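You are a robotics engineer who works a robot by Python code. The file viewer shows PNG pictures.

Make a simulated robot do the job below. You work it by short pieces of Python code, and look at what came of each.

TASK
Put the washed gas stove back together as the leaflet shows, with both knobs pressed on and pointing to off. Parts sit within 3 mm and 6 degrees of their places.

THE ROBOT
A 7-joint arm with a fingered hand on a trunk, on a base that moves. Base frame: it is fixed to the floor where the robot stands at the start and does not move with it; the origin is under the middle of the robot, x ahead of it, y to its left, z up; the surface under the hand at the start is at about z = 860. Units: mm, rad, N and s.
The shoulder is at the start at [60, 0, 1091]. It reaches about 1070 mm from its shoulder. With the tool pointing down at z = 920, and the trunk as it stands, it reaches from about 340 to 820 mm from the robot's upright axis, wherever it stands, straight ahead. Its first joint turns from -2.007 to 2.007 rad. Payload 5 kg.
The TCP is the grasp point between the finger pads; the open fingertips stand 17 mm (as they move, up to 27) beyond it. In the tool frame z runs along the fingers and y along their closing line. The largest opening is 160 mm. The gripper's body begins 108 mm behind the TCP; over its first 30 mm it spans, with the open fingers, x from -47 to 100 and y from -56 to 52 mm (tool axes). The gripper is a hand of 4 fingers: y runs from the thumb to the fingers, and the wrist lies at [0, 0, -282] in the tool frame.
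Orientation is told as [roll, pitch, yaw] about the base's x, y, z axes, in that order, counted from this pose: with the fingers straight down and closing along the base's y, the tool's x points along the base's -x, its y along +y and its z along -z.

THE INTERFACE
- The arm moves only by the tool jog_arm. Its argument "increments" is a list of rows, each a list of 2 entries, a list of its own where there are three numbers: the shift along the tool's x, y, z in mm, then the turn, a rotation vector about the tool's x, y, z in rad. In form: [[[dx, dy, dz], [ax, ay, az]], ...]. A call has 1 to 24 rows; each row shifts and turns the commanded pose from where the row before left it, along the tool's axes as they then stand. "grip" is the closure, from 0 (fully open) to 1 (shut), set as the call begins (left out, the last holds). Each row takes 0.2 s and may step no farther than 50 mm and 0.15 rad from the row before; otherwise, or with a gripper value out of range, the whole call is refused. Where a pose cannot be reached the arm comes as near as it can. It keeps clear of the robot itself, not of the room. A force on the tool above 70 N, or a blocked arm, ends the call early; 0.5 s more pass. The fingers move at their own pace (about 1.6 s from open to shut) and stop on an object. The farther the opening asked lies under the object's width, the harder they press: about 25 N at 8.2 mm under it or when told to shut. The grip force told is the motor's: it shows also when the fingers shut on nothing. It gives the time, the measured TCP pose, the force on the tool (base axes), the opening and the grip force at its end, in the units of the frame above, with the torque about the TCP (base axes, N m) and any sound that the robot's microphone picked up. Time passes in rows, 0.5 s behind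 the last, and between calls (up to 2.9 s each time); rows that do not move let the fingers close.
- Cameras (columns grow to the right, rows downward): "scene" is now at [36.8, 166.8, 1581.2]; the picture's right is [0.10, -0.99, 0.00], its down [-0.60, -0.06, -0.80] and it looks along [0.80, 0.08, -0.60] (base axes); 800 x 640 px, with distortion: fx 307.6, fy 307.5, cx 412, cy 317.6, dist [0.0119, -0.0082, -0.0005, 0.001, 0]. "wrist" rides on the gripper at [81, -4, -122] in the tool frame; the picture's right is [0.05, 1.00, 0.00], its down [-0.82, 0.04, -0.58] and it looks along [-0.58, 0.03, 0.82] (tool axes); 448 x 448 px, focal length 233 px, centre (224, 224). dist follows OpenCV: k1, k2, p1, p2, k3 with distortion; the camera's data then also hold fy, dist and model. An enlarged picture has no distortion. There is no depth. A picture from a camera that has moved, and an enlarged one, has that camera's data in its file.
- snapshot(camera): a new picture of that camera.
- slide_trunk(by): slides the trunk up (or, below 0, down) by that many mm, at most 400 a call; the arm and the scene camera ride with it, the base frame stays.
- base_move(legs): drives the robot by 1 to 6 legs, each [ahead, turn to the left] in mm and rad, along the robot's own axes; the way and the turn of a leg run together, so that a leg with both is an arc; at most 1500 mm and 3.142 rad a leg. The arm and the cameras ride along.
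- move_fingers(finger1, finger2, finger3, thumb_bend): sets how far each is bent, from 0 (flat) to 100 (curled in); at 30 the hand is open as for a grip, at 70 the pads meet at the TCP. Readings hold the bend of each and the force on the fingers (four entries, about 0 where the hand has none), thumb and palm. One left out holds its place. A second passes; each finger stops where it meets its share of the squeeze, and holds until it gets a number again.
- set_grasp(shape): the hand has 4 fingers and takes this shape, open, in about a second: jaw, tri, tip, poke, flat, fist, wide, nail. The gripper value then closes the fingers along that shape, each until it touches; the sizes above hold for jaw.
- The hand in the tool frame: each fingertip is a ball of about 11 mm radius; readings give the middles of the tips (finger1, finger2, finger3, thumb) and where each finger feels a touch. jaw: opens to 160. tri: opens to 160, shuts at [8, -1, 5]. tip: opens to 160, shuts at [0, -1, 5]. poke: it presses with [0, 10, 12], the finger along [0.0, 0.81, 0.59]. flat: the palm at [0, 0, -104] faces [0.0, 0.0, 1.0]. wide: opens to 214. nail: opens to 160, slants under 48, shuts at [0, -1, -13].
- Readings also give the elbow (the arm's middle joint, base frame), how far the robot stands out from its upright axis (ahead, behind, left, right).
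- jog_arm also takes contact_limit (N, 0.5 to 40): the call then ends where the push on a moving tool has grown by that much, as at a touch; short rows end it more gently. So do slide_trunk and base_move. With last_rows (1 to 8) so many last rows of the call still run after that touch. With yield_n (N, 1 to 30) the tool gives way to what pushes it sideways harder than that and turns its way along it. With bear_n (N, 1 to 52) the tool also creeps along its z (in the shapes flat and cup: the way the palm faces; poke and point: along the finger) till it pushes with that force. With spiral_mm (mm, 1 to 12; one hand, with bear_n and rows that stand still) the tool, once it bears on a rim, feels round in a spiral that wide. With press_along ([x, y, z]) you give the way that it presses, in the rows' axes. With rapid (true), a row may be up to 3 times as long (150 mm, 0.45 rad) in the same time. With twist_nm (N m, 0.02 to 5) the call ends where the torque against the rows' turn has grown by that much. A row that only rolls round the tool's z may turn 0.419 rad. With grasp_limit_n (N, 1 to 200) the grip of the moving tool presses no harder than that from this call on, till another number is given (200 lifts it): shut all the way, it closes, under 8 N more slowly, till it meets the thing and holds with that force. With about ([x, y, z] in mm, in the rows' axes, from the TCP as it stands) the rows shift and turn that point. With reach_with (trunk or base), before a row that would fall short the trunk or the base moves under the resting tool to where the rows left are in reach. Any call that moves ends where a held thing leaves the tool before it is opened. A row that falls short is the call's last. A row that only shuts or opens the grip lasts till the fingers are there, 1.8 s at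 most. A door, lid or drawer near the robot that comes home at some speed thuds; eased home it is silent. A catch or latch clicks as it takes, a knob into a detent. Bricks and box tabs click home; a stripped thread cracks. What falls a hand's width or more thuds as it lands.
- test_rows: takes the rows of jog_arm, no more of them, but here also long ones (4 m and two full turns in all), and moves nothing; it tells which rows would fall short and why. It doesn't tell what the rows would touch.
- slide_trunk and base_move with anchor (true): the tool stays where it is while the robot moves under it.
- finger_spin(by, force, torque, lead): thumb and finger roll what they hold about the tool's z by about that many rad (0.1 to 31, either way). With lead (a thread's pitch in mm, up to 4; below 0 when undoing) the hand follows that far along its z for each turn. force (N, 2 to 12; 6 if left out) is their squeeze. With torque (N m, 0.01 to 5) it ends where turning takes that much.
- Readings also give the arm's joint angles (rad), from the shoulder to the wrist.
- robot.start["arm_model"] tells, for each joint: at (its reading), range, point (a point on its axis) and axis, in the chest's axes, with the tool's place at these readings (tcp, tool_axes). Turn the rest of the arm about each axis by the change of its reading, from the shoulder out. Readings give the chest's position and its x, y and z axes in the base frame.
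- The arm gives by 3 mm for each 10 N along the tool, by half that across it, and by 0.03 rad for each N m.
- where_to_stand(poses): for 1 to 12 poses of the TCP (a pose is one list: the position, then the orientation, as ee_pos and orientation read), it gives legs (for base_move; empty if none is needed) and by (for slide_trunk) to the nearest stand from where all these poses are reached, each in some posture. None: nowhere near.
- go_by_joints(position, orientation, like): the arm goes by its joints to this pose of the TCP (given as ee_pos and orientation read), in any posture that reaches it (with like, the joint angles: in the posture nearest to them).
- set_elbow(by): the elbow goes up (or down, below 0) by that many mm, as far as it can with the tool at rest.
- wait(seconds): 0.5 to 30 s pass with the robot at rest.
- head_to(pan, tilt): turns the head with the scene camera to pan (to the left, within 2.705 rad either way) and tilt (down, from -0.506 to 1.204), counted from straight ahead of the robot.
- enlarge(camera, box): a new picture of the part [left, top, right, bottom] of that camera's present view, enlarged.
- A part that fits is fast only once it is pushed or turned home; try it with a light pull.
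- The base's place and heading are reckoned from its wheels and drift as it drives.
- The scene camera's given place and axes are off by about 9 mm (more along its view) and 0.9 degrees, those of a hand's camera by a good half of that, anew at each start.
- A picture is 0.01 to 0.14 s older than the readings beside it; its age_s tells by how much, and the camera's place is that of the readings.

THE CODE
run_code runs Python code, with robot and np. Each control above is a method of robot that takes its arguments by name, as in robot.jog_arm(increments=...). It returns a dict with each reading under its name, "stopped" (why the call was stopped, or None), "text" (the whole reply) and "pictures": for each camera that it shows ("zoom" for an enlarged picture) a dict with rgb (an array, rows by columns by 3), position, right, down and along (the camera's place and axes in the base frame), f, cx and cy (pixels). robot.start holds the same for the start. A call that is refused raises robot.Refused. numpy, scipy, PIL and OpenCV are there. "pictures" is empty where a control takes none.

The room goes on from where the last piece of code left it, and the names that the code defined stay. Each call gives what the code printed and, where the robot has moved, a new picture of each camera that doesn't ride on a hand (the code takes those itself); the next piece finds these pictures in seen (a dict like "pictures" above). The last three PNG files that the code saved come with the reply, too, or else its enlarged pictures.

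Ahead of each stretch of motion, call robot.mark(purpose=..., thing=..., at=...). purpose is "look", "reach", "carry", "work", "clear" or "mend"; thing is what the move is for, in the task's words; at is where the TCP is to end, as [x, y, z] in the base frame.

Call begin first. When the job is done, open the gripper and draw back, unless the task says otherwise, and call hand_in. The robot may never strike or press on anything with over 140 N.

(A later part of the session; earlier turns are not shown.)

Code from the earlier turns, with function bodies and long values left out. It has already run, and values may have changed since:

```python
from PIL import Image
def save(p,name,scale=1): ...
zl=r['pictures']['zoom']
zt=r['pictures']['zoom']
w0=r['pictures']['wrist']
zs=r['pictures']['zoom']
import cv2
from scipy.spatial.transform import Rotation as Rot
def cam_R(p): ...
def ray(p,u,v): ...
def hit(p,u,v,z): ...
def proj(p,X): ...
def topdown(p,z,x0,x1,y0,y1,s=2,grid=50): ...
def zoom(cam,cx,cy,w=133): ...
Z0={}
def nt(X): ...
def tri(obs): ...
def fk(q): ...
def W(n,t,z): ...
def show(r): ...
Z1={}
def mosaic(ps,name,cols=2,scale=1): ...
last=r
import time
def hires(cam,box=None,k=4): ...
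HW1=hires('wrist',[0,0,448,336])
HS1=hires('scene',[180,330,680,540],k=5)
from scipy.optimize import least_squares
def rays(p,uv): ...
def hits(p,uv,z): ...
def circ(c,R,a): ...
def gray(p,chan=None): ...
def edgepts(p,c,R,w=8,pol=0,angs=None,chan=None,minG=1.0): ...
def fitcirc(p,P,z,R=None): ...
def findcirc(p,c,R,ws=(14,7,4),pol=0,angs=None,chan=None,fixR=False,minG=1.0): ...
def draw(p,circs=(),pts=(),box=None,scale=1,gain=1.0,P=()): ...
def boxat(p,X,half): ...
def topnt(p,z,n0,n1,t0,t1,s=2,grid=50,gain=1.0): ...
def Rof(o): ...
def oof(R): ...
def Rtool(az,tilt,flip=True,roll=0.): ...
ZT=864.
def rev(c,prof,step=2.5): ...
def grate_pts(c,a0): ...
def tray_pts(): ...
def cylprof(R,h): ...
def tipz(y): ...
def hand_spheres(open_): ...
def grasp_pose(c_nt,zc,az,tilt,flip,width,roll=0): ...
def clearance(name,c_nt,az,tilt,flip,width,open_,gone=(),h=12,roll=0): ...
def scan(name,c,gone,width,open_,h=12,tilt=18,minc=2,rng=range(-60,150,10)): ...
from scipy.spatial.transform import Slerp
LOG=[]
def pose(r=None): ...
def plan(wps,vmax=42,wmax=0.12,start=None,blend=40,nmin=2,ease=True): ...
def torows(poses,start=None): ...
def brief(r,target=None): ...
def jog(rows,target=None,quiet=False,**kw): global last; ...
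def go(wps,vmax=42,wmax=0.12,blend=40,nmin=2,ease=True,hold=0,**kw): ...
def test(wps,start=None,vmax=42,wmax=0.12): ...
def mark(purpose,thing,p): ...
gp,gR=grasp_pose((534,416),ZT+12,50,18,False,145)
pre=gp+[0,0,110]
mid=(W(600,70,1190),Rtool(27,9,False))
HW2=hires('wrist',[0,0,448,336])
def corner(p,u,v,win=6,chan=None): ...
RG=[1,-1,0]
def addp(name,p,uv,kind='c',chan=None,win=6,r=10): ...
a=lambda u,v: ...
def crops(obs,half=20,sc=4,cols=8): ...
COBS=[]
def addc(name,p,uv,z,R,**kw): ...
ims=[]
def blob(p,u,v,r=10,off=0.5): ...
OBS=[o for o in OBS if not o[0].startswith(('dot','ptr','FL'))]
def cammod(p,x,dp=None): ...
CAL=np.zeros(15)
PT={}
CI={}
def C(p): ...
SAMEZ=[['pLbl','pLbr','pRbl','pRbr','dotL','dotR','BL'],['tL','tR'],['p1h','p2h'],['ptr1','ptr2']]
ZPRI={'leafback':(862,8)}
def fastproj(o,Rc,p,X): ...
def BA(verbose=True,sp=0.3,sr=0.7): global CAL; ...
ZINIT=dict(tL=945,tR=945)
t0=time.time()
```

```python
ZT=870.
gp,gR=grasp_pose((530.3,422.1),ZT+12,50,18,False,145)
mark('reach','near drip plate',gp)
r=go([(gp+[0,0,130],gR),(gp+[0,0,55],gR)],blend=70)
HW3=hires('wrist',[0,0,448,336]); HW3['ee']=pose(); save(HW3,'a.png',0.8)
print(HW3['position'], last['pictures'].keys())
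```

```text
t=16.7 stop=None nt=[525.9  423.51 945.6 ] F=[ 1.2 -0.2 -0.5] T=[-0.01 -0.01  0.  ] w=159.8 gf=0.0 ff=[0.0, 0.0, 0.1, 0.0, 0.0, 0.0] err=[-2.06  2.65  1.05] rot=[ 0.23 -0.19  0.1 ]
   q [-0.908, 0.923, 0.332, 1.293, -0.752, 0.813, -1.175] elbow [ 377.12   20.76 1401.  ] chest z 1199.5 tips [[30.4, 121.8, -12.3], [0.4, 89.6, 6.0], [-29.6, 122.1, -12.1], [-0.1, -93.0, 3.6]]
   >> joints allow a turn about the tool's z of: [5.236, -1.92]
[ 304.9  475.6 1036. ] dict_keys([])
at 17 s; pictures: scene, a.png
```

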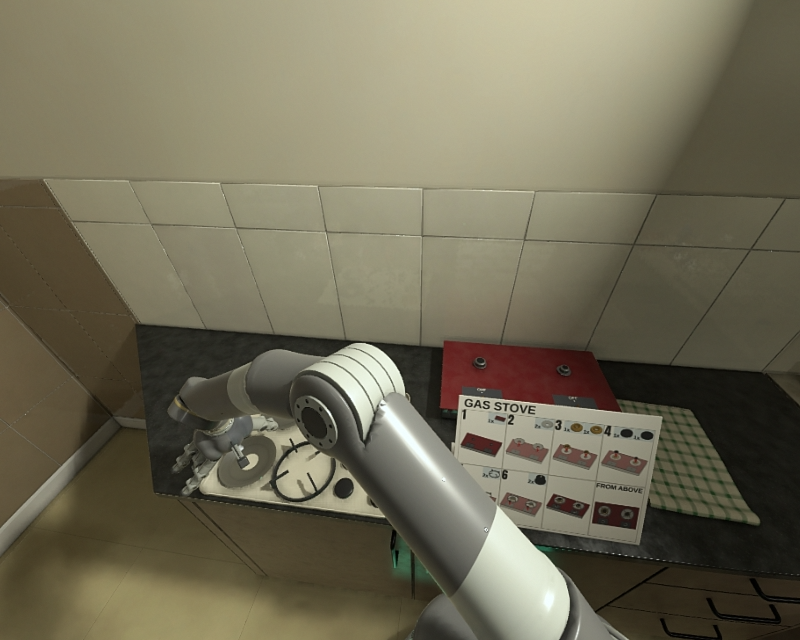

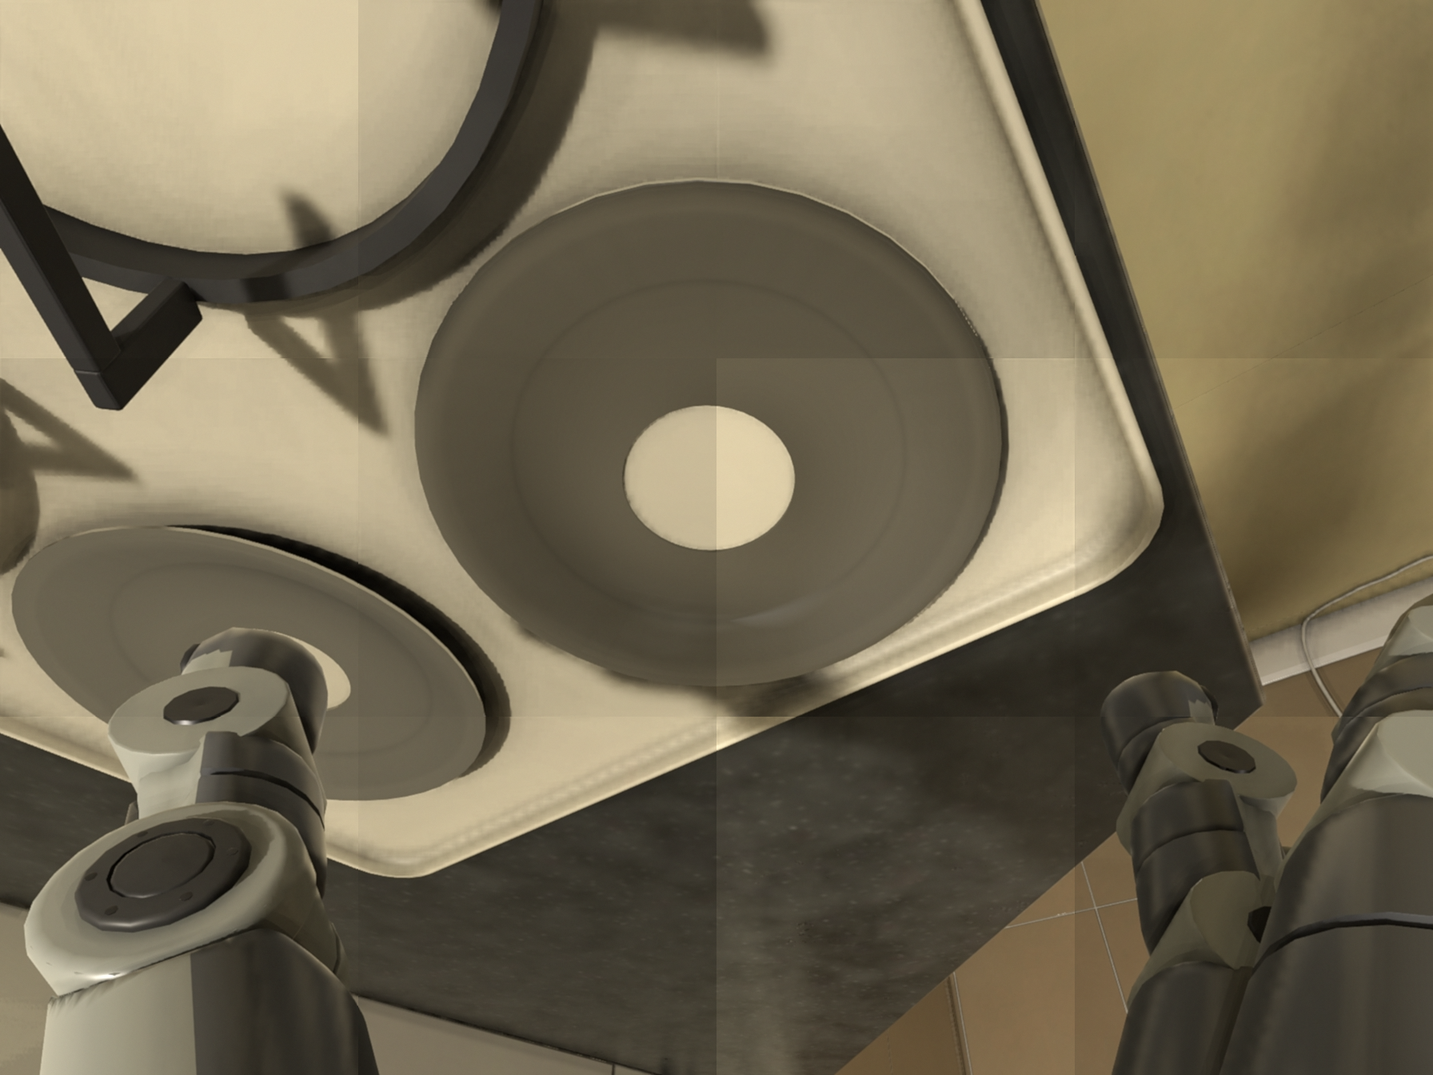

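```python
m1=pose(LOG[0]); m2=pose(LOG[1]); tgt=(gp+[0,0,55],gR)
Rr=mid[1]@m1[1].T; pc=mid[0]+Rr@(tgt[0]-m1[0]); Rc_=Rr@tgt[1]
print('if command persists: err',nt(m2[0]-pc),np.degrees(Rot.from_matrix(m2[1]@Rc_.T).as_rotvec()))
# camera-to-tool transform as reported
def rel(p,ee): return ee[1].T@(np.array(p['position'])-ee[0]), cam_R(p)@ee[1]
for p,ee in ((w0,pose(robot.start)),(HW2,m1),(HW3,m2)):
    a_,b_=rel(p,ee); print(a_,b_.ravel().round(4).tolist())
def addc2(name,p,c,R,**kw):
    f=findcirc(C(p),c,R,**kw); COBS.append((name,p,f['P'])); print(name,p['cam'],nt(f['c']),round(f['R'],2),round(f['rms'],2),f['n']); return f
f1=addc2('p2h',HW3,CI['p2h'][:3],22.6,pol=-1,ws=(25,10,5))
f2=addc2('p2o',HW3,f1['c']+[0,0,10],72.5,pol=0,ws=(12,6,4))
addc2('p2o',HW2,CI['p2h'][:3]+[0,0,10],72.2,pol=0,ws=(5,4,3)); addc2('p2o',Z1['p2'],CI['p2h'][:3]+[0,0,10],72.2,pol=0,ws=(5,4,3))
CI['p2o']=np.r_[f2['c'],72.3]
BA()
Image.fromarray(draw(HW3,P=[f1['P'],f2['P']],box=[480,180,1300,900])).save('a.png')
```

```text
if command persists: err [-0.95  1.13 -0.86] [-0.07 -0.   -0.15]
[  79.38   -3.38 -121.28] [0.0533, 0.9986, 0.0003, -0.8167, 0.0437, -0.5755, -0.5746, 0.0304, 0.8178]
[  81.65   -3.78 -122.67] [0.0525, 0.9986, 0.0005, -0.8164, 0.0431, -0.5759, -0.5751, 0.0298, 0.8175]
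[  79.88   -4.66 -121.58] [0.0524, 0.9986, -0.001, -0.8153, 0.0422, -0.5775, -0.5767, 0.0311, 0.8164]
p2h wrist [531.26 421.34 871.47] 22.81 0.14 89
p2o wrist [531.82 421.7  881.47] 73.41 0.15 76
p2o wrist [529.66 422.79 881.47] 72.28 0.22 74
p2o scene [530.12 422.71 881.47] 72.57 0.24 85
cost 11.5 scene [-7.57  0.15  2.51  3.31  0.9  -5.63] +- [2.09 3.23 1.91 1.71 3.   2.19]
wrist [ 0.15 -2.37 -3.21 -2.46  2.08 -0.45] +- [2.72 2.71 2.72 1.74 2.7  2.71] stand0 [-2.88 -3.43  9.22]
BL [1029.56  -73.74  932.78] +- [3.17 4.35 3.43] [0.5, 0.3, 0.2]
dotL [ 803.71 -202.79  932.8 ] +- [2.44 3.7  3.42] [0.2, 0.1, 0.2, 0.1]
dotR [ 809.67 -473.29  932.8 ] +- [2.34 4.   3.43] [0.1, 0.1]
leafback [ 665.7  -119.97  866.47] +- [2.29 3.27 3.57] [0.3, 0.3, 0.3]
pLbl [ 820.22 -142.26  932.8 ] +- [2.55 3.71 3.42] [0.3, 0.2, 0.4, 0.2]
pLbr [ 822.83 -262.29  932.8 ] +- [2.46 3.8  3.43] [0.2, 0.2]
pRbl [ 826.05 -412.7   932.8 ] +- [2.4  3.97 3.43] [0.2, 0.2]
pRbr [ 828.71 -532.91  932.8 ] +- [2.39 4.16 3.43] [0.2, 0.2]
ptr1 [588.23  72.   890.58] +- [2.24 2.95 3.39] [0.4, 0.4, 0.0, 0.2]
ptr2 [491.41  48.22 890.57] +- [2.   2.7  3.39] [0.1, 0.2]
p1h [700.77 396.84 868.39] 22.51 +- [3.08 3.24 3.39] [0.2, 0.2, 0.2]
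p2h [531.17 424.28 868.36] 22.51 +- [2.77 2.86 3.38] [0.2, 0.2, 0.2, 0.4]
p2o [531.18 424.11 878.97] 72.01 +- [2.76 2.78 3.34] [0.2, 0.2, 0.4]
tL [ 923.73 -200.11  952.13] 12.91 +- [2.76 4.06 3.46] [0.1, 0.1, 0.1, 0.2]
tR [ 929.64 -470.57  952.11] 8.81 +- [2.59 4.35 3.47] [0.1, 0.1, 0.1]
views [0.36 0.11 0.23 0.27 0.94 0.42]
at 17 s; pictures: a.png
```

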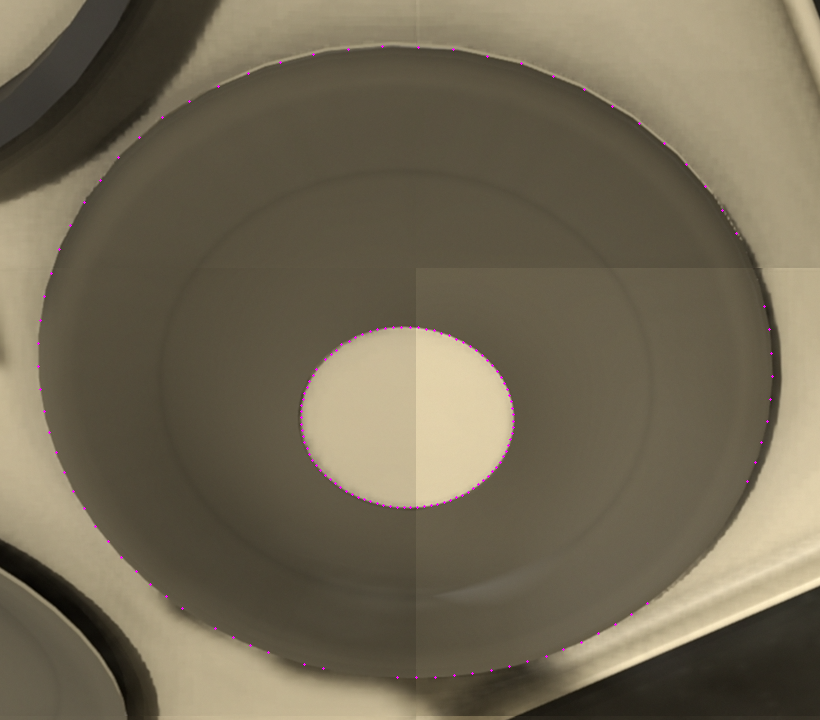

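```python
for i in range(2):
    r=robot.snapshot(camera='wrist'); print(r['text']); print(r['pictures']['wrist']['position'])
print(m2[0],oof(m2[1]),pc,oof(Rc_).round(4).tolist())
# fingertip projections for a check
q=C(HW3); p_,R_=pose()
tips=[p_+R_@np.array(t) for t in last['fingertips']]
im=draw(q,pts=tips,scale=0.8)
for t in tips:
    d=(t-q['position'])@q['along']; u=proj(q,t)[0]*0.8; cv2.circle(im,(int(u[0]),int(u[1])),int(11/d*q['f']*0.8),(0,255,255),1)
Image.fromarray(im).save('a.png')
Image.fromarray(topnt(C(HW3),ZT+8,400,680,280,560,s=3.5)).save('b.png')
```

```text
taken
[ 304.9  475.6 1036. ]
taken
[ 304.9  475.6 1036. ]
[337.2 585.  945.6] [-0.   -0.32  1.25] [338.49 584.29 946.46] [-0.0016, -0.3201, 1.2474]
at 17 s; pictures: a.png, b.png
```

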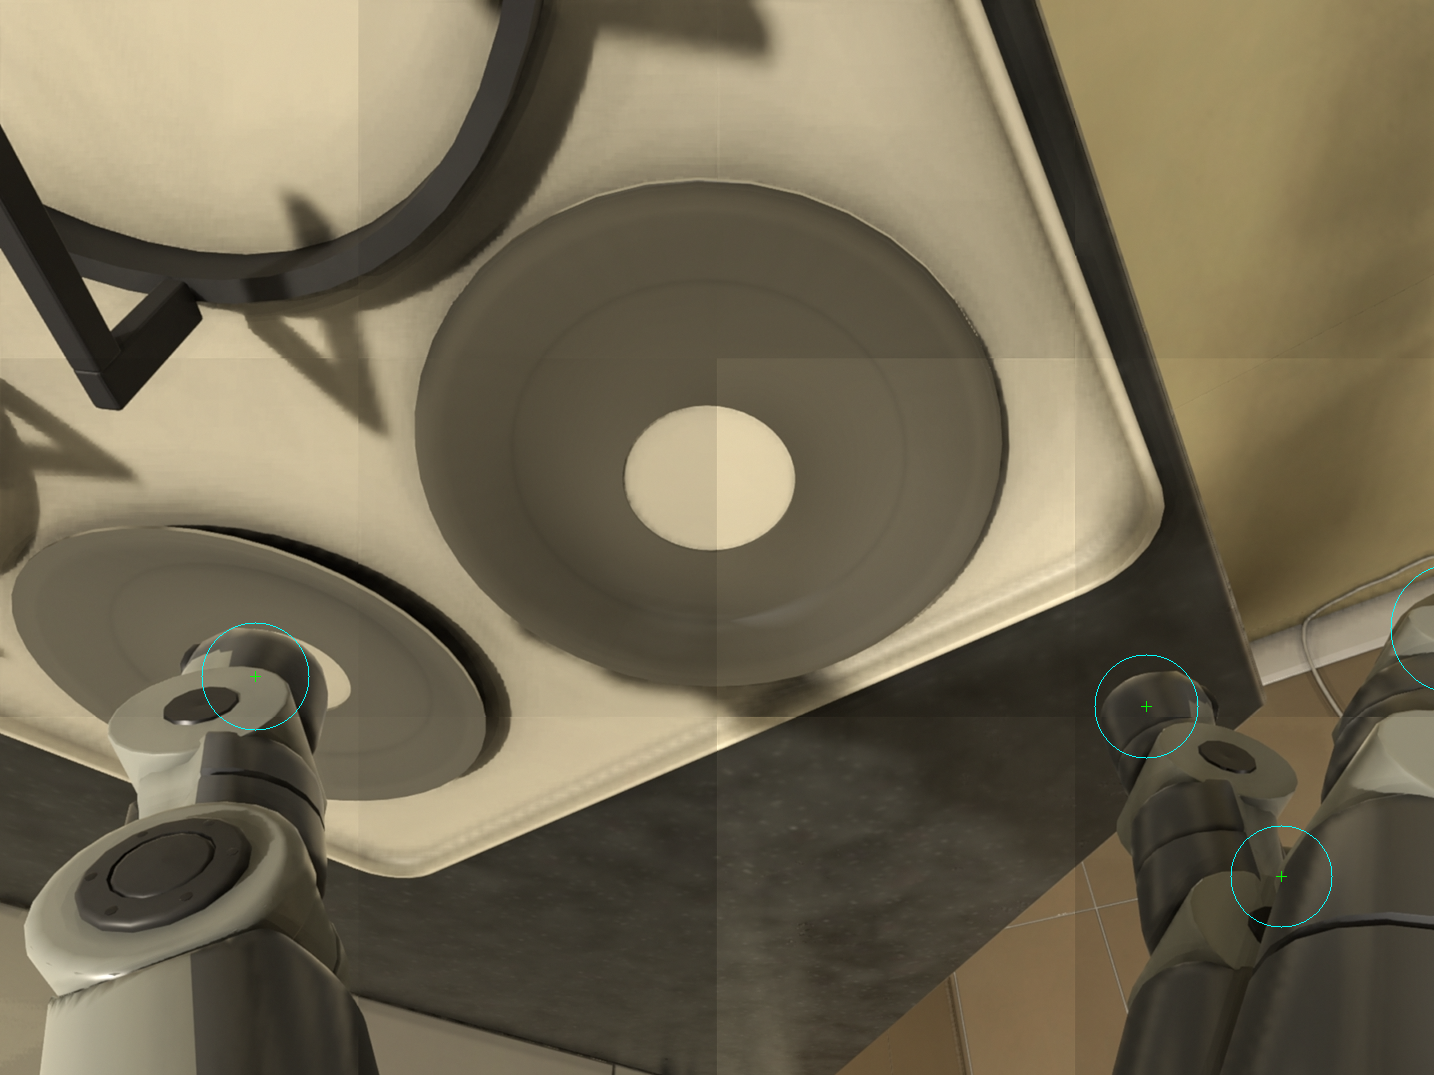

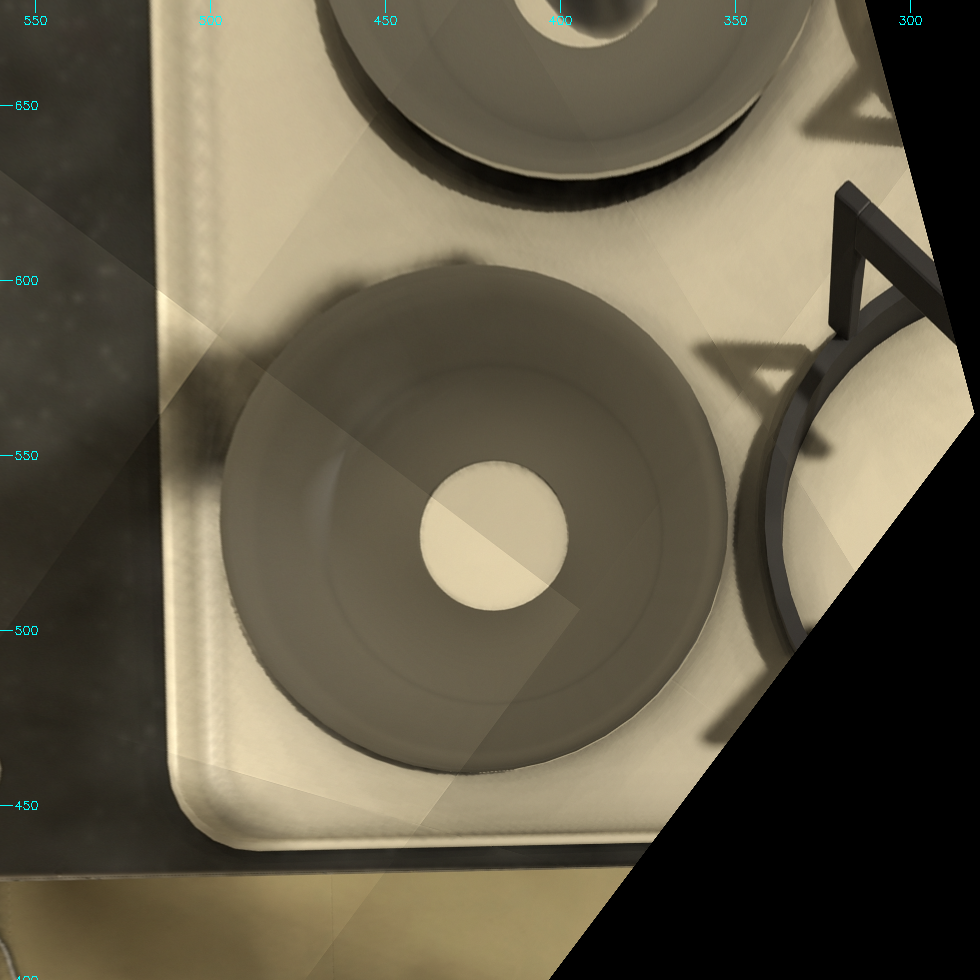

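```python
CMD=(pc,Rc_)
def jog(rows,target=None,quiet=False,**kw):
    global last,CMD
    r=robot.jog_arm(increments=rows,**kw); last=r; LOG.append({k:v for k,v in r.items() if k!='pictures'})
    p,R=CMD
    for d,a_ in rows: p=p+R@np.array(d); R=R@Rot.from_rotvec(a_).as_matrix()
    m=pose(r)
    if r['stopped'] or np.linalg.norm(m[0]-p)>4 or 'bear_n' in kw or 'yield_n' in kw: CMD=m
    else: CMD=(p,R)
    if not quiet: brief(r,target)
    return r
def go(wps,vmax=42,wmax=0.12,blend=40,nmin=2,ease=True,hold=0,rel=False,**kw):
    st=pose() if rel else CMD
    ps=plan(wps,vmax,wmax,start=st,blend=blend,nmin=nmin,ease=ease); rows=torows(ps,st)+[[[0,0,0],[0,0,0]]]*hold
    assert len(rows)<=24,len(rows)
    return jog(rows,wps[-1],**kw)
UP=np.array([0,0,1.])
ZT=867.4
gp,gR=grasp_pose(nt(CI['p2o'][:3])[:2],ZT+11,50,18,False,156,roll=-0.75)
ps=[(gp+UP*h,gR) for h in [44,30,18,12,9,7,6,5,4,3,2,1,0,-1,-2,-3,-4,-5,-6,-7,-8]]
rows=torows(ps,CMD)+[[[float(v) for v in gR.T@(UP*2.5)],[0,0,0]]]
r=jog(rows,(gp,gR),contact_limit=2.5,last_rows=1)
w=hires('wrist',[0,112,448,336]); save(w,'a.png',0.8); HW4=w
```

```text
t=22.8 stop=None nt=[529.37 421.41 882.8 ] F=[ 0.   0.2 -0.1] T=[0.   0.02 0.  ] w=159.8 gf=0.0 ff=[0.1, 0.0, 0.0, 0.0, 0.0, 0.0] err=[ 0.1  -1.85 -1.36] rot=[ 0.1  -0.21 -0.2 ]
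   q [-0.911, 1.021, 0.311, 1.285, -0.756, 0.709, -1.121] elbow [ 383.83   37.78 1370.2 ] chest z 1199.5 tips [[30.4, 121.8, -12.3], [0.4, 89.6, 6.0], [-29.6, 122.1, -12.1], [0.6, -92.2, 5.0]]
   >> joints allow a turn about the tool's z of: [5.236, -1.92]
   >> a touch in row 18; it went on from row 22
at 23 s; pictures: scene, a.png
```

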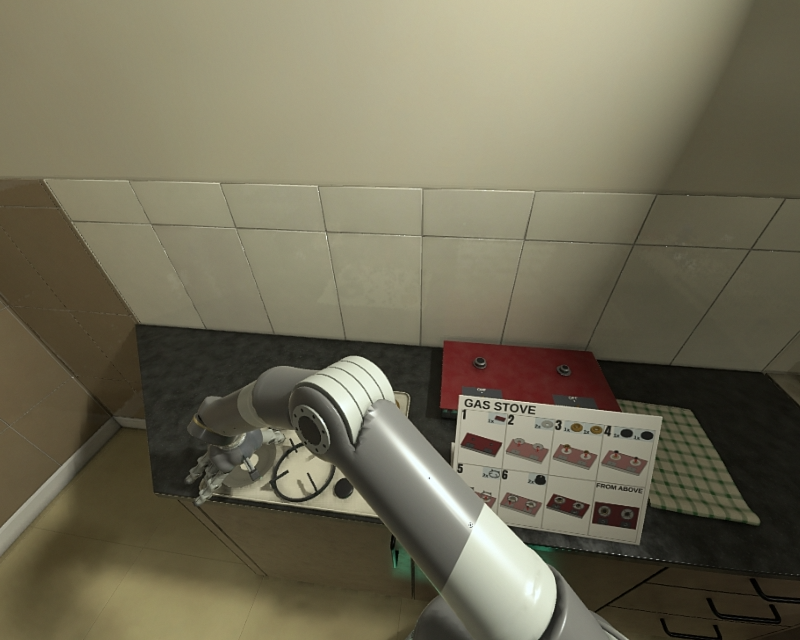

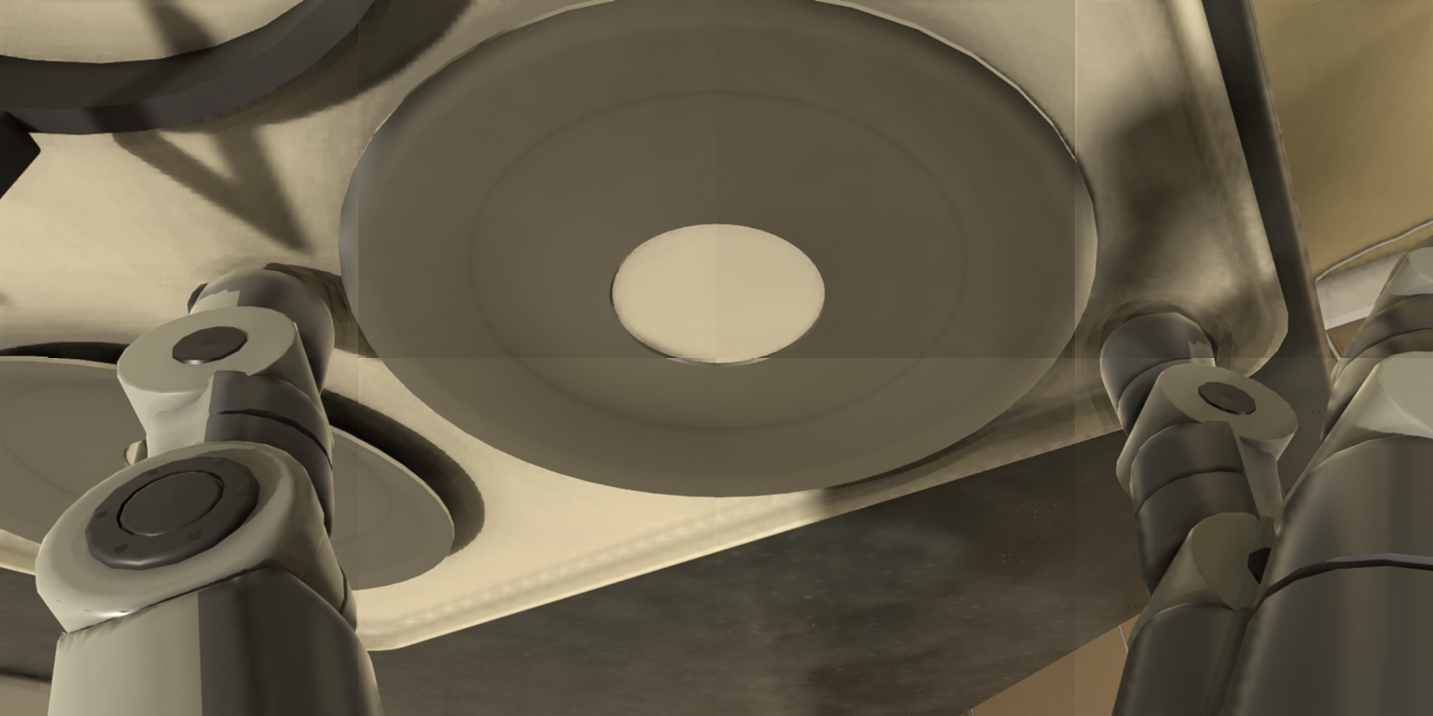

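```python
def jog(rows,target=None,quiet=False,**kw):
    global last,CMD
    r=robot.jog_arm(increments=rows,**kw); last=r; LOG.append({k:v for k,v in r.items() if k!='pictures'})
    p,R=CMD
    for d,a_ in rows: p=p+R@np.array(d); R=R@Rot.from_rotvec(a_).as_matrix()
    m=pose(r)
    if r['stopped'] or 'touch in row' in r['text'] or np.linalg.norm(m[0]-p)>6 or 'bear_n' in kw or 'yield_n' in kw: CMD=m
    else: CMD=(p,R)
    if not quiet: brief(r,target)
    return r
HW4['ee']=pose(); print(rel(HW4,pose())[0])
f1=addc2('p2h',HW4,CI['p2h'][:3],22.6,pol=-1,ws=(25,10,5))
f2=addc2('p2o',HW4,f1['c']+[0,0,10.6],72.2,pol=0,ws=(12,6,4))
ZPRI={'p2h':(865,1.2)}
BA()
p_,R_=pose(); print('rim centre in tool',R_.T@(CI['p2o'][:3]-p_))
tips=np.array(last['fingertips']); print('tips',nt(p_+R_@tips[1]),nt(p_+R_@tips[3]),'mid',nt(p_+R_@(tips[1]+tips[3])/2))
```

```text
[  78.92   -3.66 -122.13]
p2h wrist [531.69 425.25 868.36] 22.61 0.14 87
p2o wrist [531.9  425.26 878.96] 72.96 0.09 84
cost 17.5 scene [-8.5   3.64  4.08  3.68 -0.09 -6.03] +- [1.94 2.11 1.23 1.52 2.93 2.02]
wrist [ 0.91 -5.81 -1.67 -2.85  2.72 -1.15] +- [2.55 1.67 1.58 1.32 2.68 2.45] stand0 [-2.71 -4.17  9.27]
BL [1026.85  -74.09  929.9 ] +- [2.67 4.31 1.55] [0.5, 0.3, 0.3]
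dotL [ 801.34 -202.7   929.92] +- [2.   3.68 1.53] [0.2, 0.2, 0.3, 0.1]
dotR [ 807.07 -472.86  929.92] +- [1.87 3.98 1.55] [0.1, 0.1]
leafback [ 663.55 -119.87  863.83] +- [1.94 3.24 1.85] [0.3, 0.3, 0.3]
pLbl [ 817.87 -142.28  929.92] +- [2.11 3.69 1.54] [0.3, 0.2, 0.4, 0.2]
pLbr [ 820.38 -262.14  929.92] +- [2.   3.79 1.55] [0.2, 0.1]
pRbl [ 823.47 -412.36  929.93] +- [1.93 3.96 1.55] [0.2, 0.2]
pRbr [ 826.04 -532.43  929.93] +- [1.93 4.14 1.55] [0.2, 0.2]
ptr1 [586.4   71.86 887.87] +- [1.95 2.87 1.38] [0.4, 0.4, 0.1, 0.1]
ptr2 [489.73  48.23 887.86] +- [1.73 2.62 1.39] [0.1, 0.2]
p1h [699.06 396.04 865.61] 22.47 +- [2.84 2.93 1.2 ] [0.2, 0.2, 0.2]
p2h [529.79 423.64 865.59] 22.4 +- [2.58 2.5  1.19] [0.3, 0.2, 0.2, 0.4, 0.6]
p2o [529.74 423.33 876.34] 71.76 +- [2.57 2.45 1.24] [0.3, 0.2, 0.4, 0.3]
tL [ 921.2  -200.15  949.16] 12.89 +- [2.27 4.04 1.6 ] [0.1, 0.1, 0.1, 0.2]
tR [ 926.92 -470.26  949.14] 8.79 +- [2.09 4.33 1.62] [0.1, 0.1, 0.1]
views [0.29 0.17 0.33 0.4  0.97 0.34]
rim centre in tool [0.4  0.89 6.68]
tips [461.62 480.15 877.83] [600.63 362.98 876.99] mid [531.12 421.56 877.41]
at 23 s; pictures: none, as the robot has not moved
```

```python
Z=[[0,0,0],[0,0,0]]
def base_rows(vs,R=None):
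    R=CMD[1] if R is None else R
    return [[[float(x) for x in R.T@np.array(v,float)],[0,0,0]] for v in vs]
r=jog([[[0,1.5,0],[0,0,0]],Z,Z,Z],grip=1.0,grasp_limit_n=12)
print(last['text'])
```

```text
t=24.1 stop=None nt=[527.43 424.42 883.2 ] F=[ 0.6 -0.3  0.2] T=[ 0.   -0.04 -0.02] w=135.9 gf=8.6 ff=[0.0, 0.6, 0.2, 0.0, 0.3, 0.0]
   q [-0.916, 1.021, 0.309, 1.283, -0.756, 0.71, -1.115] elbow [ 384.9   36.4 1367.5] chest z 1198.9 tips [[30.4, 121.1, -10.8], [-0.3, 76.0, 6.6], [-29.7, 121.6, -10.9], [-0.4, -84.7, 3.5]]
   >> mean force: [0.3, 0.12, 0.41]
   >> touch: [-, [1.1, 65.8, 8.3], -, -]
   >> joints allow a turn about the tool's z of: [5.236, -2.094]
clock: 24.1
ee_pos: [338.3, 586.4, 883.2]
orientation: [0.009, -0.318, 1.243]
ft_force: [0.6, -0.3, 0.2]
mean force: [0.3, 0.12, 0.41]
wrist_torque: [0.0, -0.04, -0.02]
gripper_width: 135.9
grip_force: 8.6
shape: tip
bend: [4.0, 37.0, 4.0, 35.0]
finger forces: [0.0, 0.6, 0.2, 0.0, 0.3, 0.0]
fingertips: [[30.4, 121.1, -10.8], [-0.3, 76.0, 6.6], [-29.7, 121.6, -10.9], [-0.4, -84.7, 3.5]]
touch: [-, [1.1, 65.8, 8.3], -, -]
joint angles: [-0.916, 1.021, 0.309, 1.283, -0.756, 0.71, -1.115]
elbow: [345.7, 173.1, 1367.5]
joints allow a turn about the tool's z of: [5.236, -2.094]
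trunk travel left (down, up): [-808.0, 182.0]
robot x, y, heading: [217.8, -189.4, 0.41]
stands out: [505.0, 302.0, 782.0, 345.0]
chest position: [216.1, -190.0, 1198.9]
chest axes: [[0.9176, 0.3975, 0.0], [-0.3975, 0.9176, -0.0004], [-0.0002, 0.0004, 1.0]]
head pan, tilt: [0.105, 0.644]
at 24 s; pictures: scene
```

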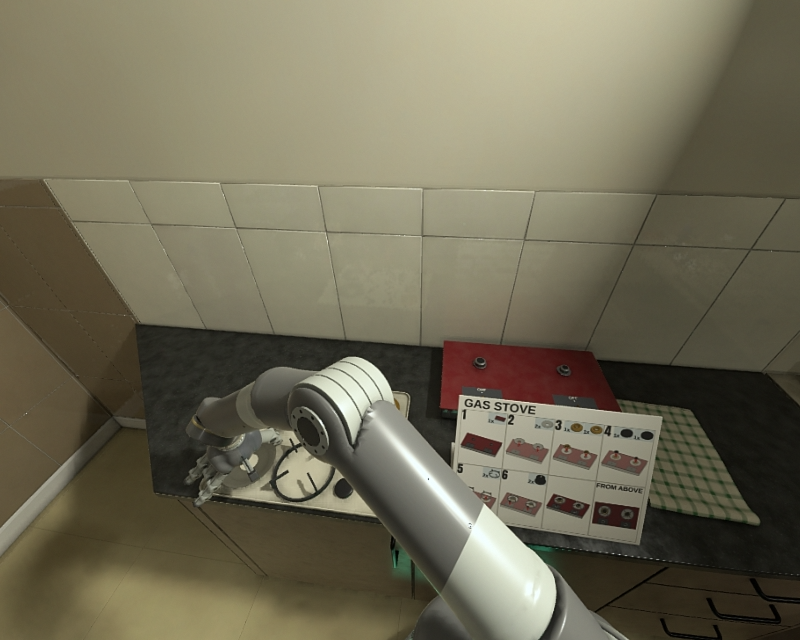

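```python
HW5=hires('wrist',[0,0,448,336]); save(HW5,'a.png',0.8)
zz=zoom('scene',235,462,133); save(zz,'b.png',1.3)
f1=findcirc(C(HW5),CI['p2h'][:3],22.5,pol=-1,ws=(40,20,8,5)); print(nt(f1['c']),f1['R'],f1['rms'])
```

```text
[529.65 424.33 865.59] 22.421178555876132 0.1428046866650351
at 24 s; pictures: a.png, b.png
```

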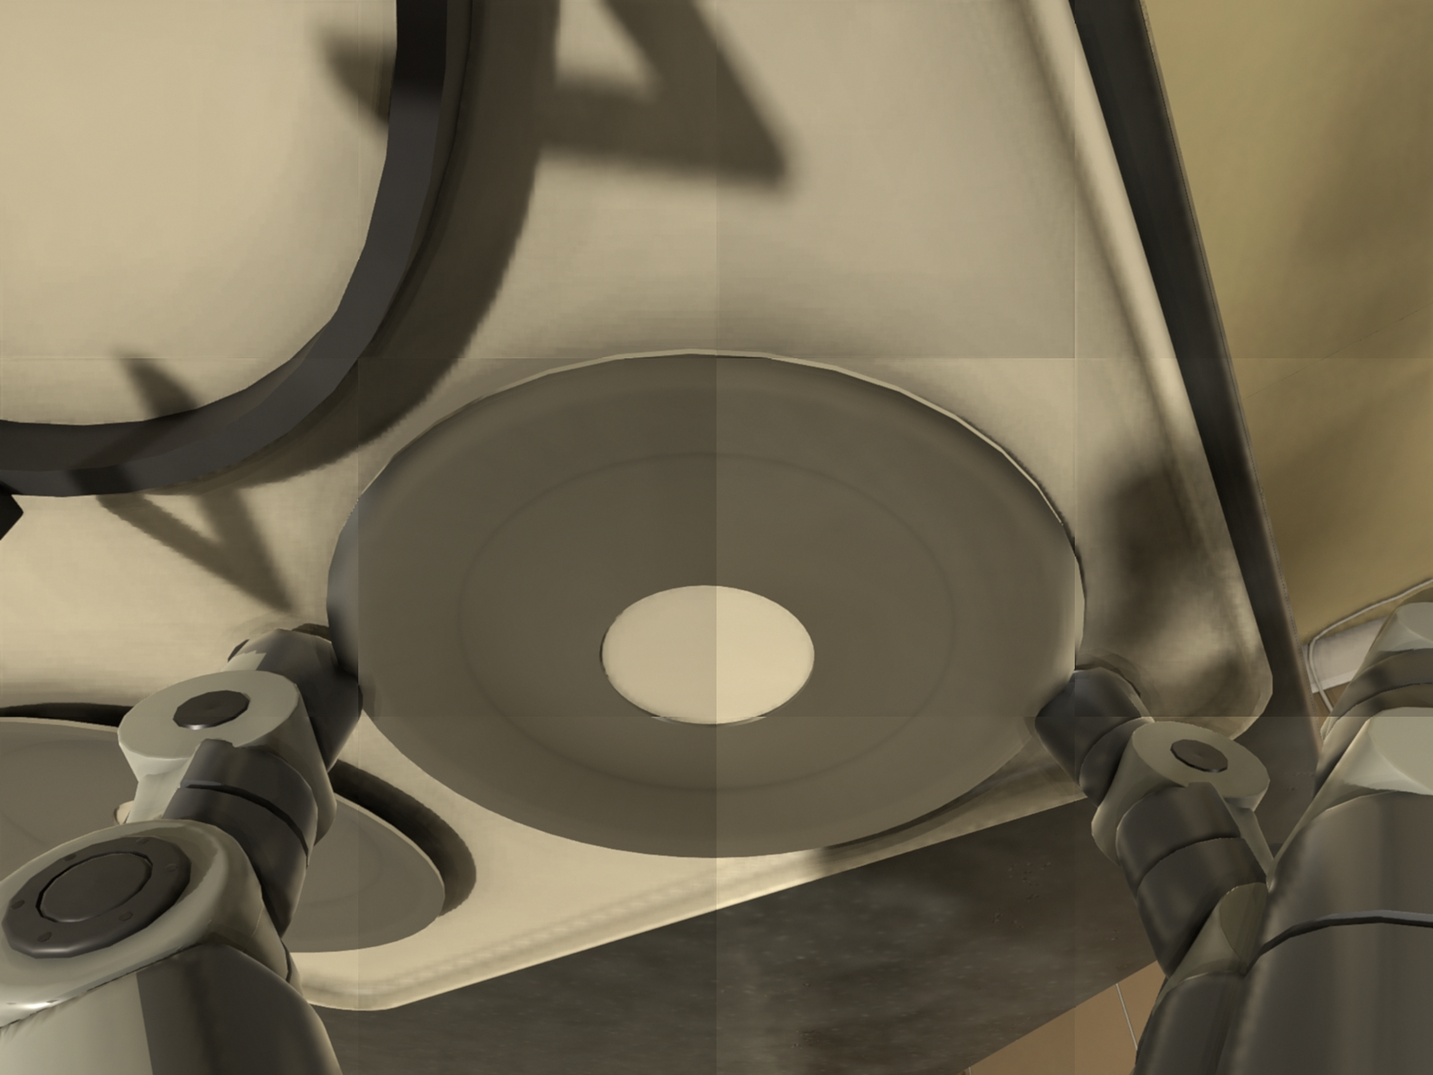

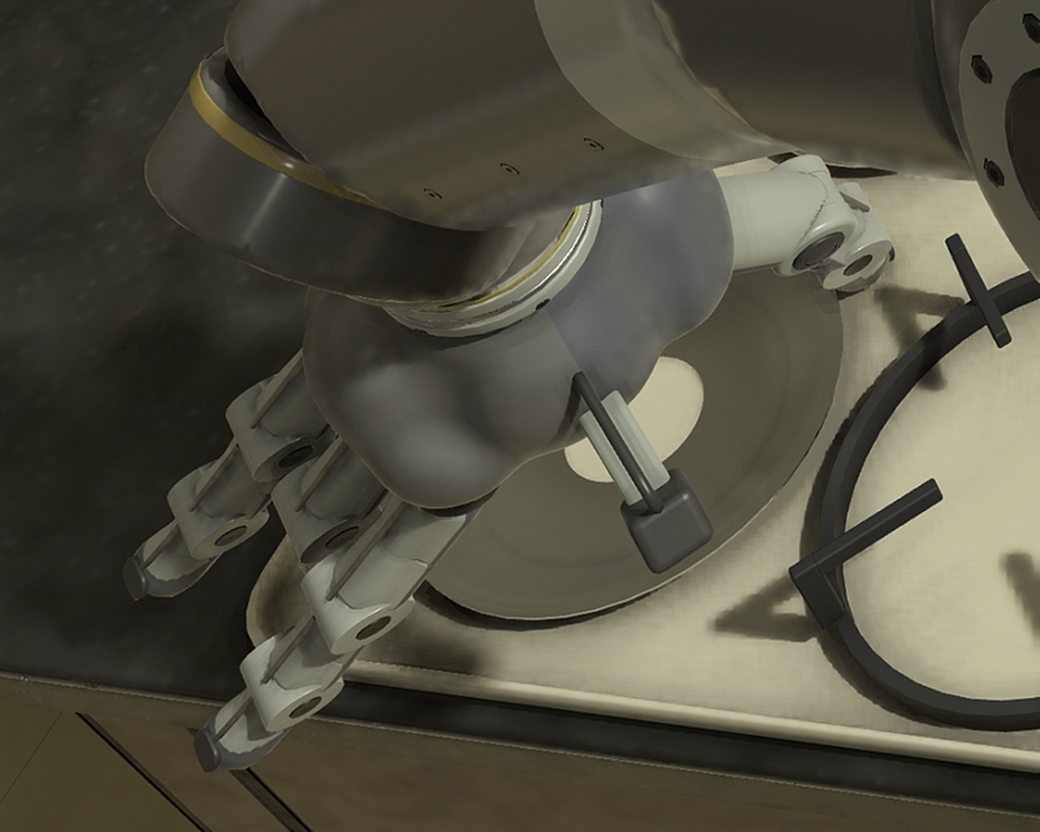

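```python
r=robot.wait(seconds=0.5); last=r; brief(r)
```

```text
t=24.6 stop=None nt=[527.86 423.61 883.  ] F=[ 1.9 -0.3  1.8] T=[-0.03 -0.04 -0.04] w=135.4 gf=12.0 ff=[0.1, 9.7, 0.0, 0.1, 10.2, 0.0]
   q [-0.915, 1.019, 0.309, 1.285, -0.756, 0.71, -1.115] elbow [ 383.37   34.96 1371.3 ] chest z 1198.9 tips [[29.7, 112.7, -4.9], [0.4, 75.6, 7.3], [-30.2, 113.0, -4.2], [0.7, -82.0, 5.1]]
   >> mean force: [0.5, 0.08, 1.51]
   >> touch: [-, [1.3, 67.8, 9.0], -, [0.2, -72.6, 8.3]]
at 25 s; pictures: scene
```

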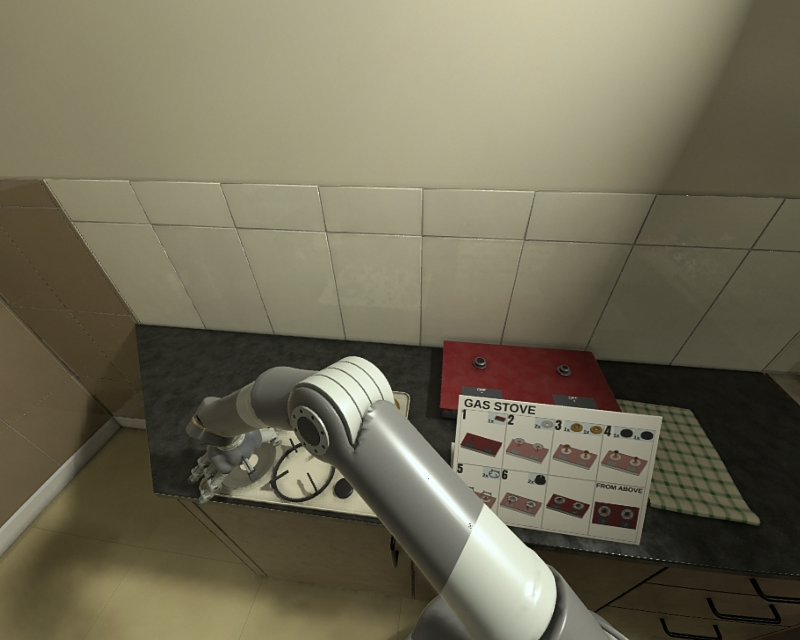

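```python
tL=CI['tL'][:3].copy(); tR=CI['tR'][:3].copy(); ZS=PT['dotL'][2]
mark('carry','drip plate to the left burner',[tL[0],tL[1],ZS+20])
CMD=(CMD[0],CMD[1])
r=jog(base_rows([UP*4,UP*8,UP*12,UP*18,UP*20,UP*14]))
HW6=hires('wrist',[0,0,448,336]); save(HW6,'a.png',0.8)
```

```text
t=26.0 stop=stopped in row 5: the held thing left the tool; the commanded pose is now the measured one nt=[528.81 424.96 907.  ] F=[-0.2 -0.2  0.2] T=[-0.02 -0.02  0.01] w=80.0 gf=11.7 ff=[0.0, 0.1, 0.0, 0.0, 0.0, 0.1]
   q [-0.908, 0.983, 0.323, 1.288, -0.75, 0.749, -1.145] elbow [ 381.31   29.64 1380.6 ] chest z 1198.9 tips [[30.3, 104.1, 1.1], [-1.0, 40.4, 5.9], [-29.9, 104.9, -0.5], [-0.3, -53.5, 5.4]]
   >> joints allow a turn about the tool's z of: [5.236, -1.92]
   >> stopped in row 5: the held thing left the tool; the commanded pose is now the measured one
at 27 s; pictures: scene, a.png
```

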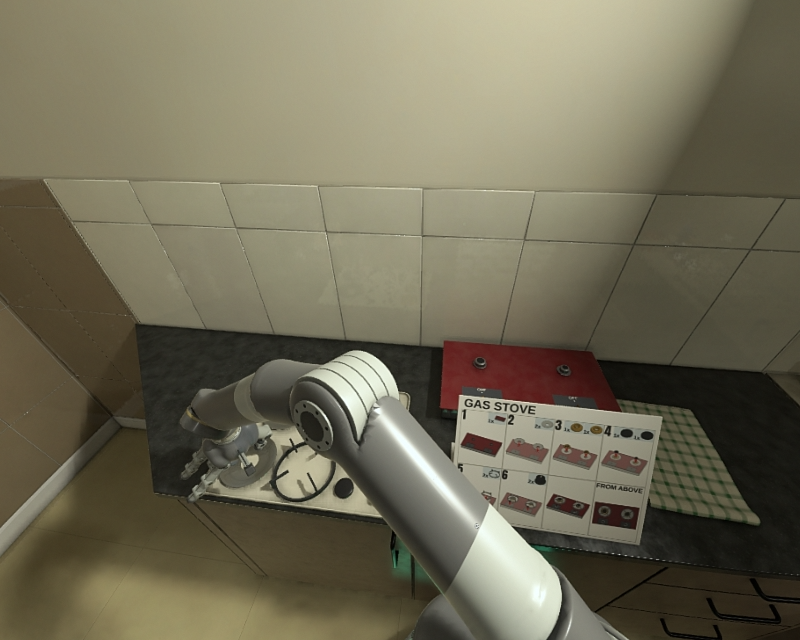

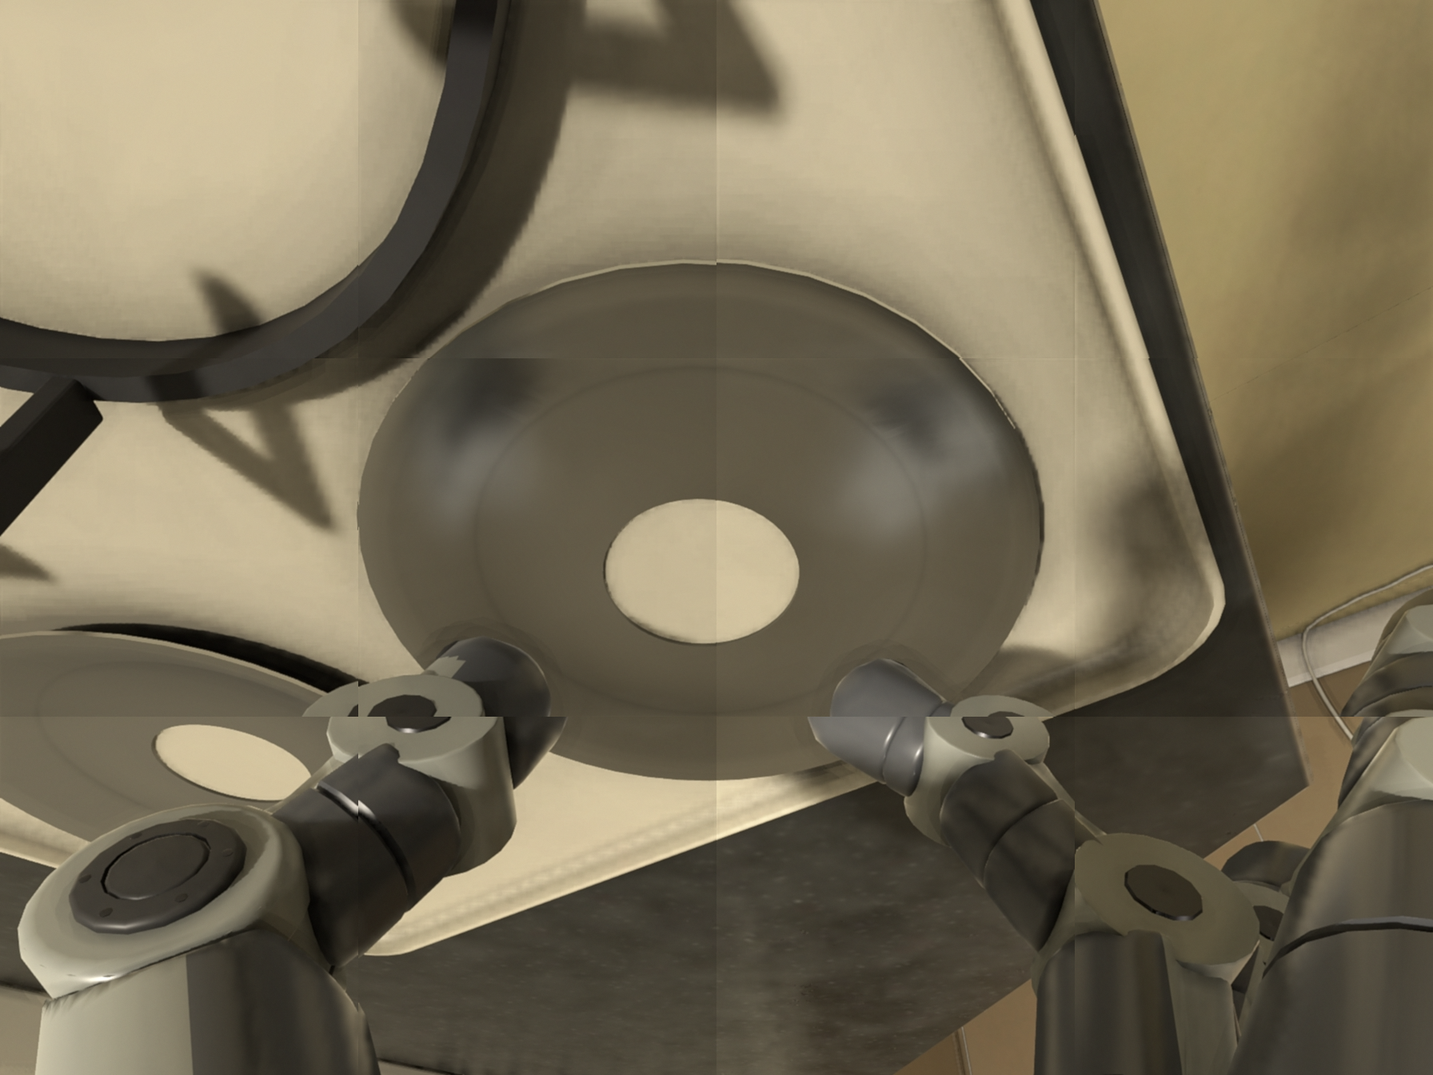

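```python
w=hires('wrist',[112,112,336,336]); HW6=w
f1=findcirc(C(HW6),CI['p2h'][:3],22.5,pol=-1,ws=(40,20,8,5)); print(nt(f1['c']),f1['R'],f1['rms'])
zz=zoom('scene',235,462,133); zz['cam']='scene'; save(zz,'b.png',1.2)
for l in LOG[-3:]: print(l['clock'],l['ee_pos'],l['orientation'],l['fingertips'],l['bend'])
```

```text
[529.48 421.45 865.59] 22.199710006557172 0.13611459219101607
22.8 [341.2, 584.3, 882.8] [0.01, -0.317, 1.24] [[30.4, 121.8, -12.3], [0.4, 89.6, 6.0], [-29.6, 122.1, -12.1], [0.6, -92.2, 5.0]] [3.0, 30.0, 3.0, 30.0]
24.1 [338.3, 586.4, 883.2] [0.009, -0.318, 1.243] [[30.4, 121.1, -10.8], [-0.3, 76.0, 6.6], [-29.7, 121.6, -10.9], [-0.4, -84.7, 3.5]] [4.0, 37.0, 4.0, 35.0]
26.0 [339.4, 587.4, 907.0] [0.011, -0.318, 1.242] [[30.3, 104.1, 1.1], [-1.0, 40.4, 5.9], [-29.9, 104.9, -0.5], [-0.3, -53.5, 5.4]] [18.0, 55.0, 17.0, 46.0]
at 28 s; pictures: b.png
```

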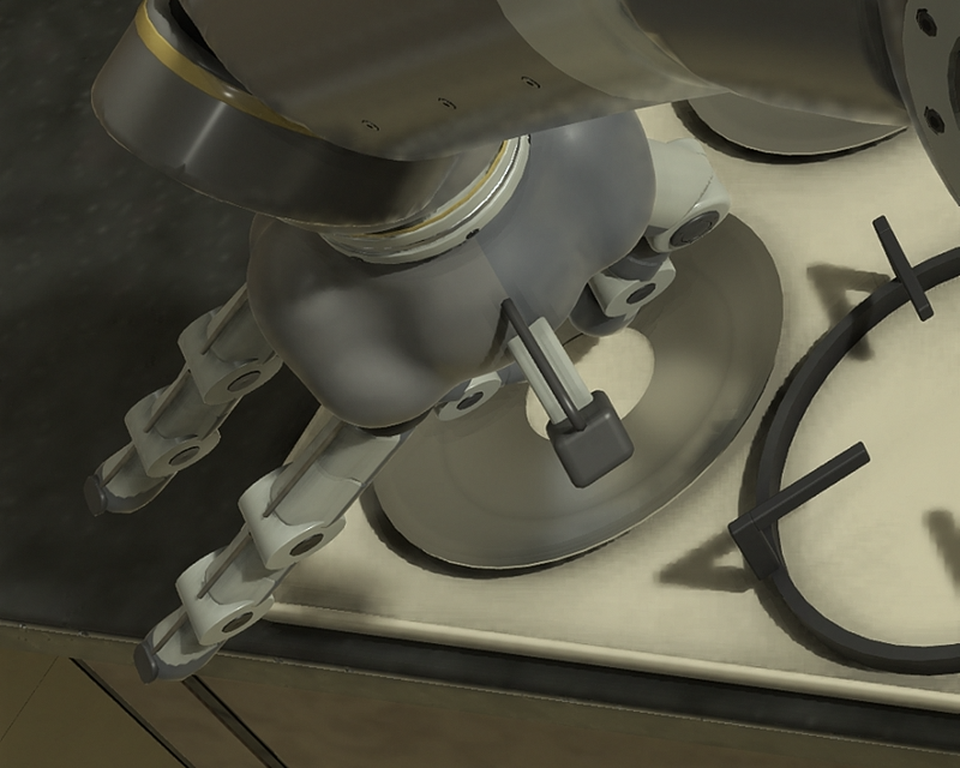

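```python
r=robot.wait(seconds=0.5); last=r; brief(r); print(r['bend'])
w=hires('wrist',[112,112,336,336]); HW6=w
f1=findcirc(C(HW6),CI['p2h'][:3],22.5,pol=-1,ws=(40,20,8,5)); print(nt(f1['c']),f1['R'],f1['rms'])
print(rel(HW6,pose())[0])
save(robot.snapshot(camera='wrist')['pictures']['wrist'],'a.png',2)
```

```text
t=28.9 stop=None nt=[528.65 424.8  906.8 ] F=[ 0.2 -0.2 -0.2] T=[ 0.02 -0.03 -0.01] w=0.2 gf=0.2 ff=[0.0, 0.1, 0.0, 0.0, 0.0, 0.1]
   q [-0.908, 0.983, 0.323, 1.288, -0.75, 0.749, -1.143] elbow [ 381.31   29.64 1380.6 ] chest z 1198.9 tips [[30.1, 123.3, -14.3], [0.2, 6.4, 7.0], [-30.5, 120.5, -11.3], [-0.4, -15.3, 4.4]]
   >> mean force: [0.19, 0.07, 0.09]
[2.0, 71.0, 4.0, 69.0]
[529.4  421.48 865.59] 22.20950857193434 0.1341377088164561
[  81.96   -3.86 -122.92]
at 29 s; pictures: scene, a.png
```

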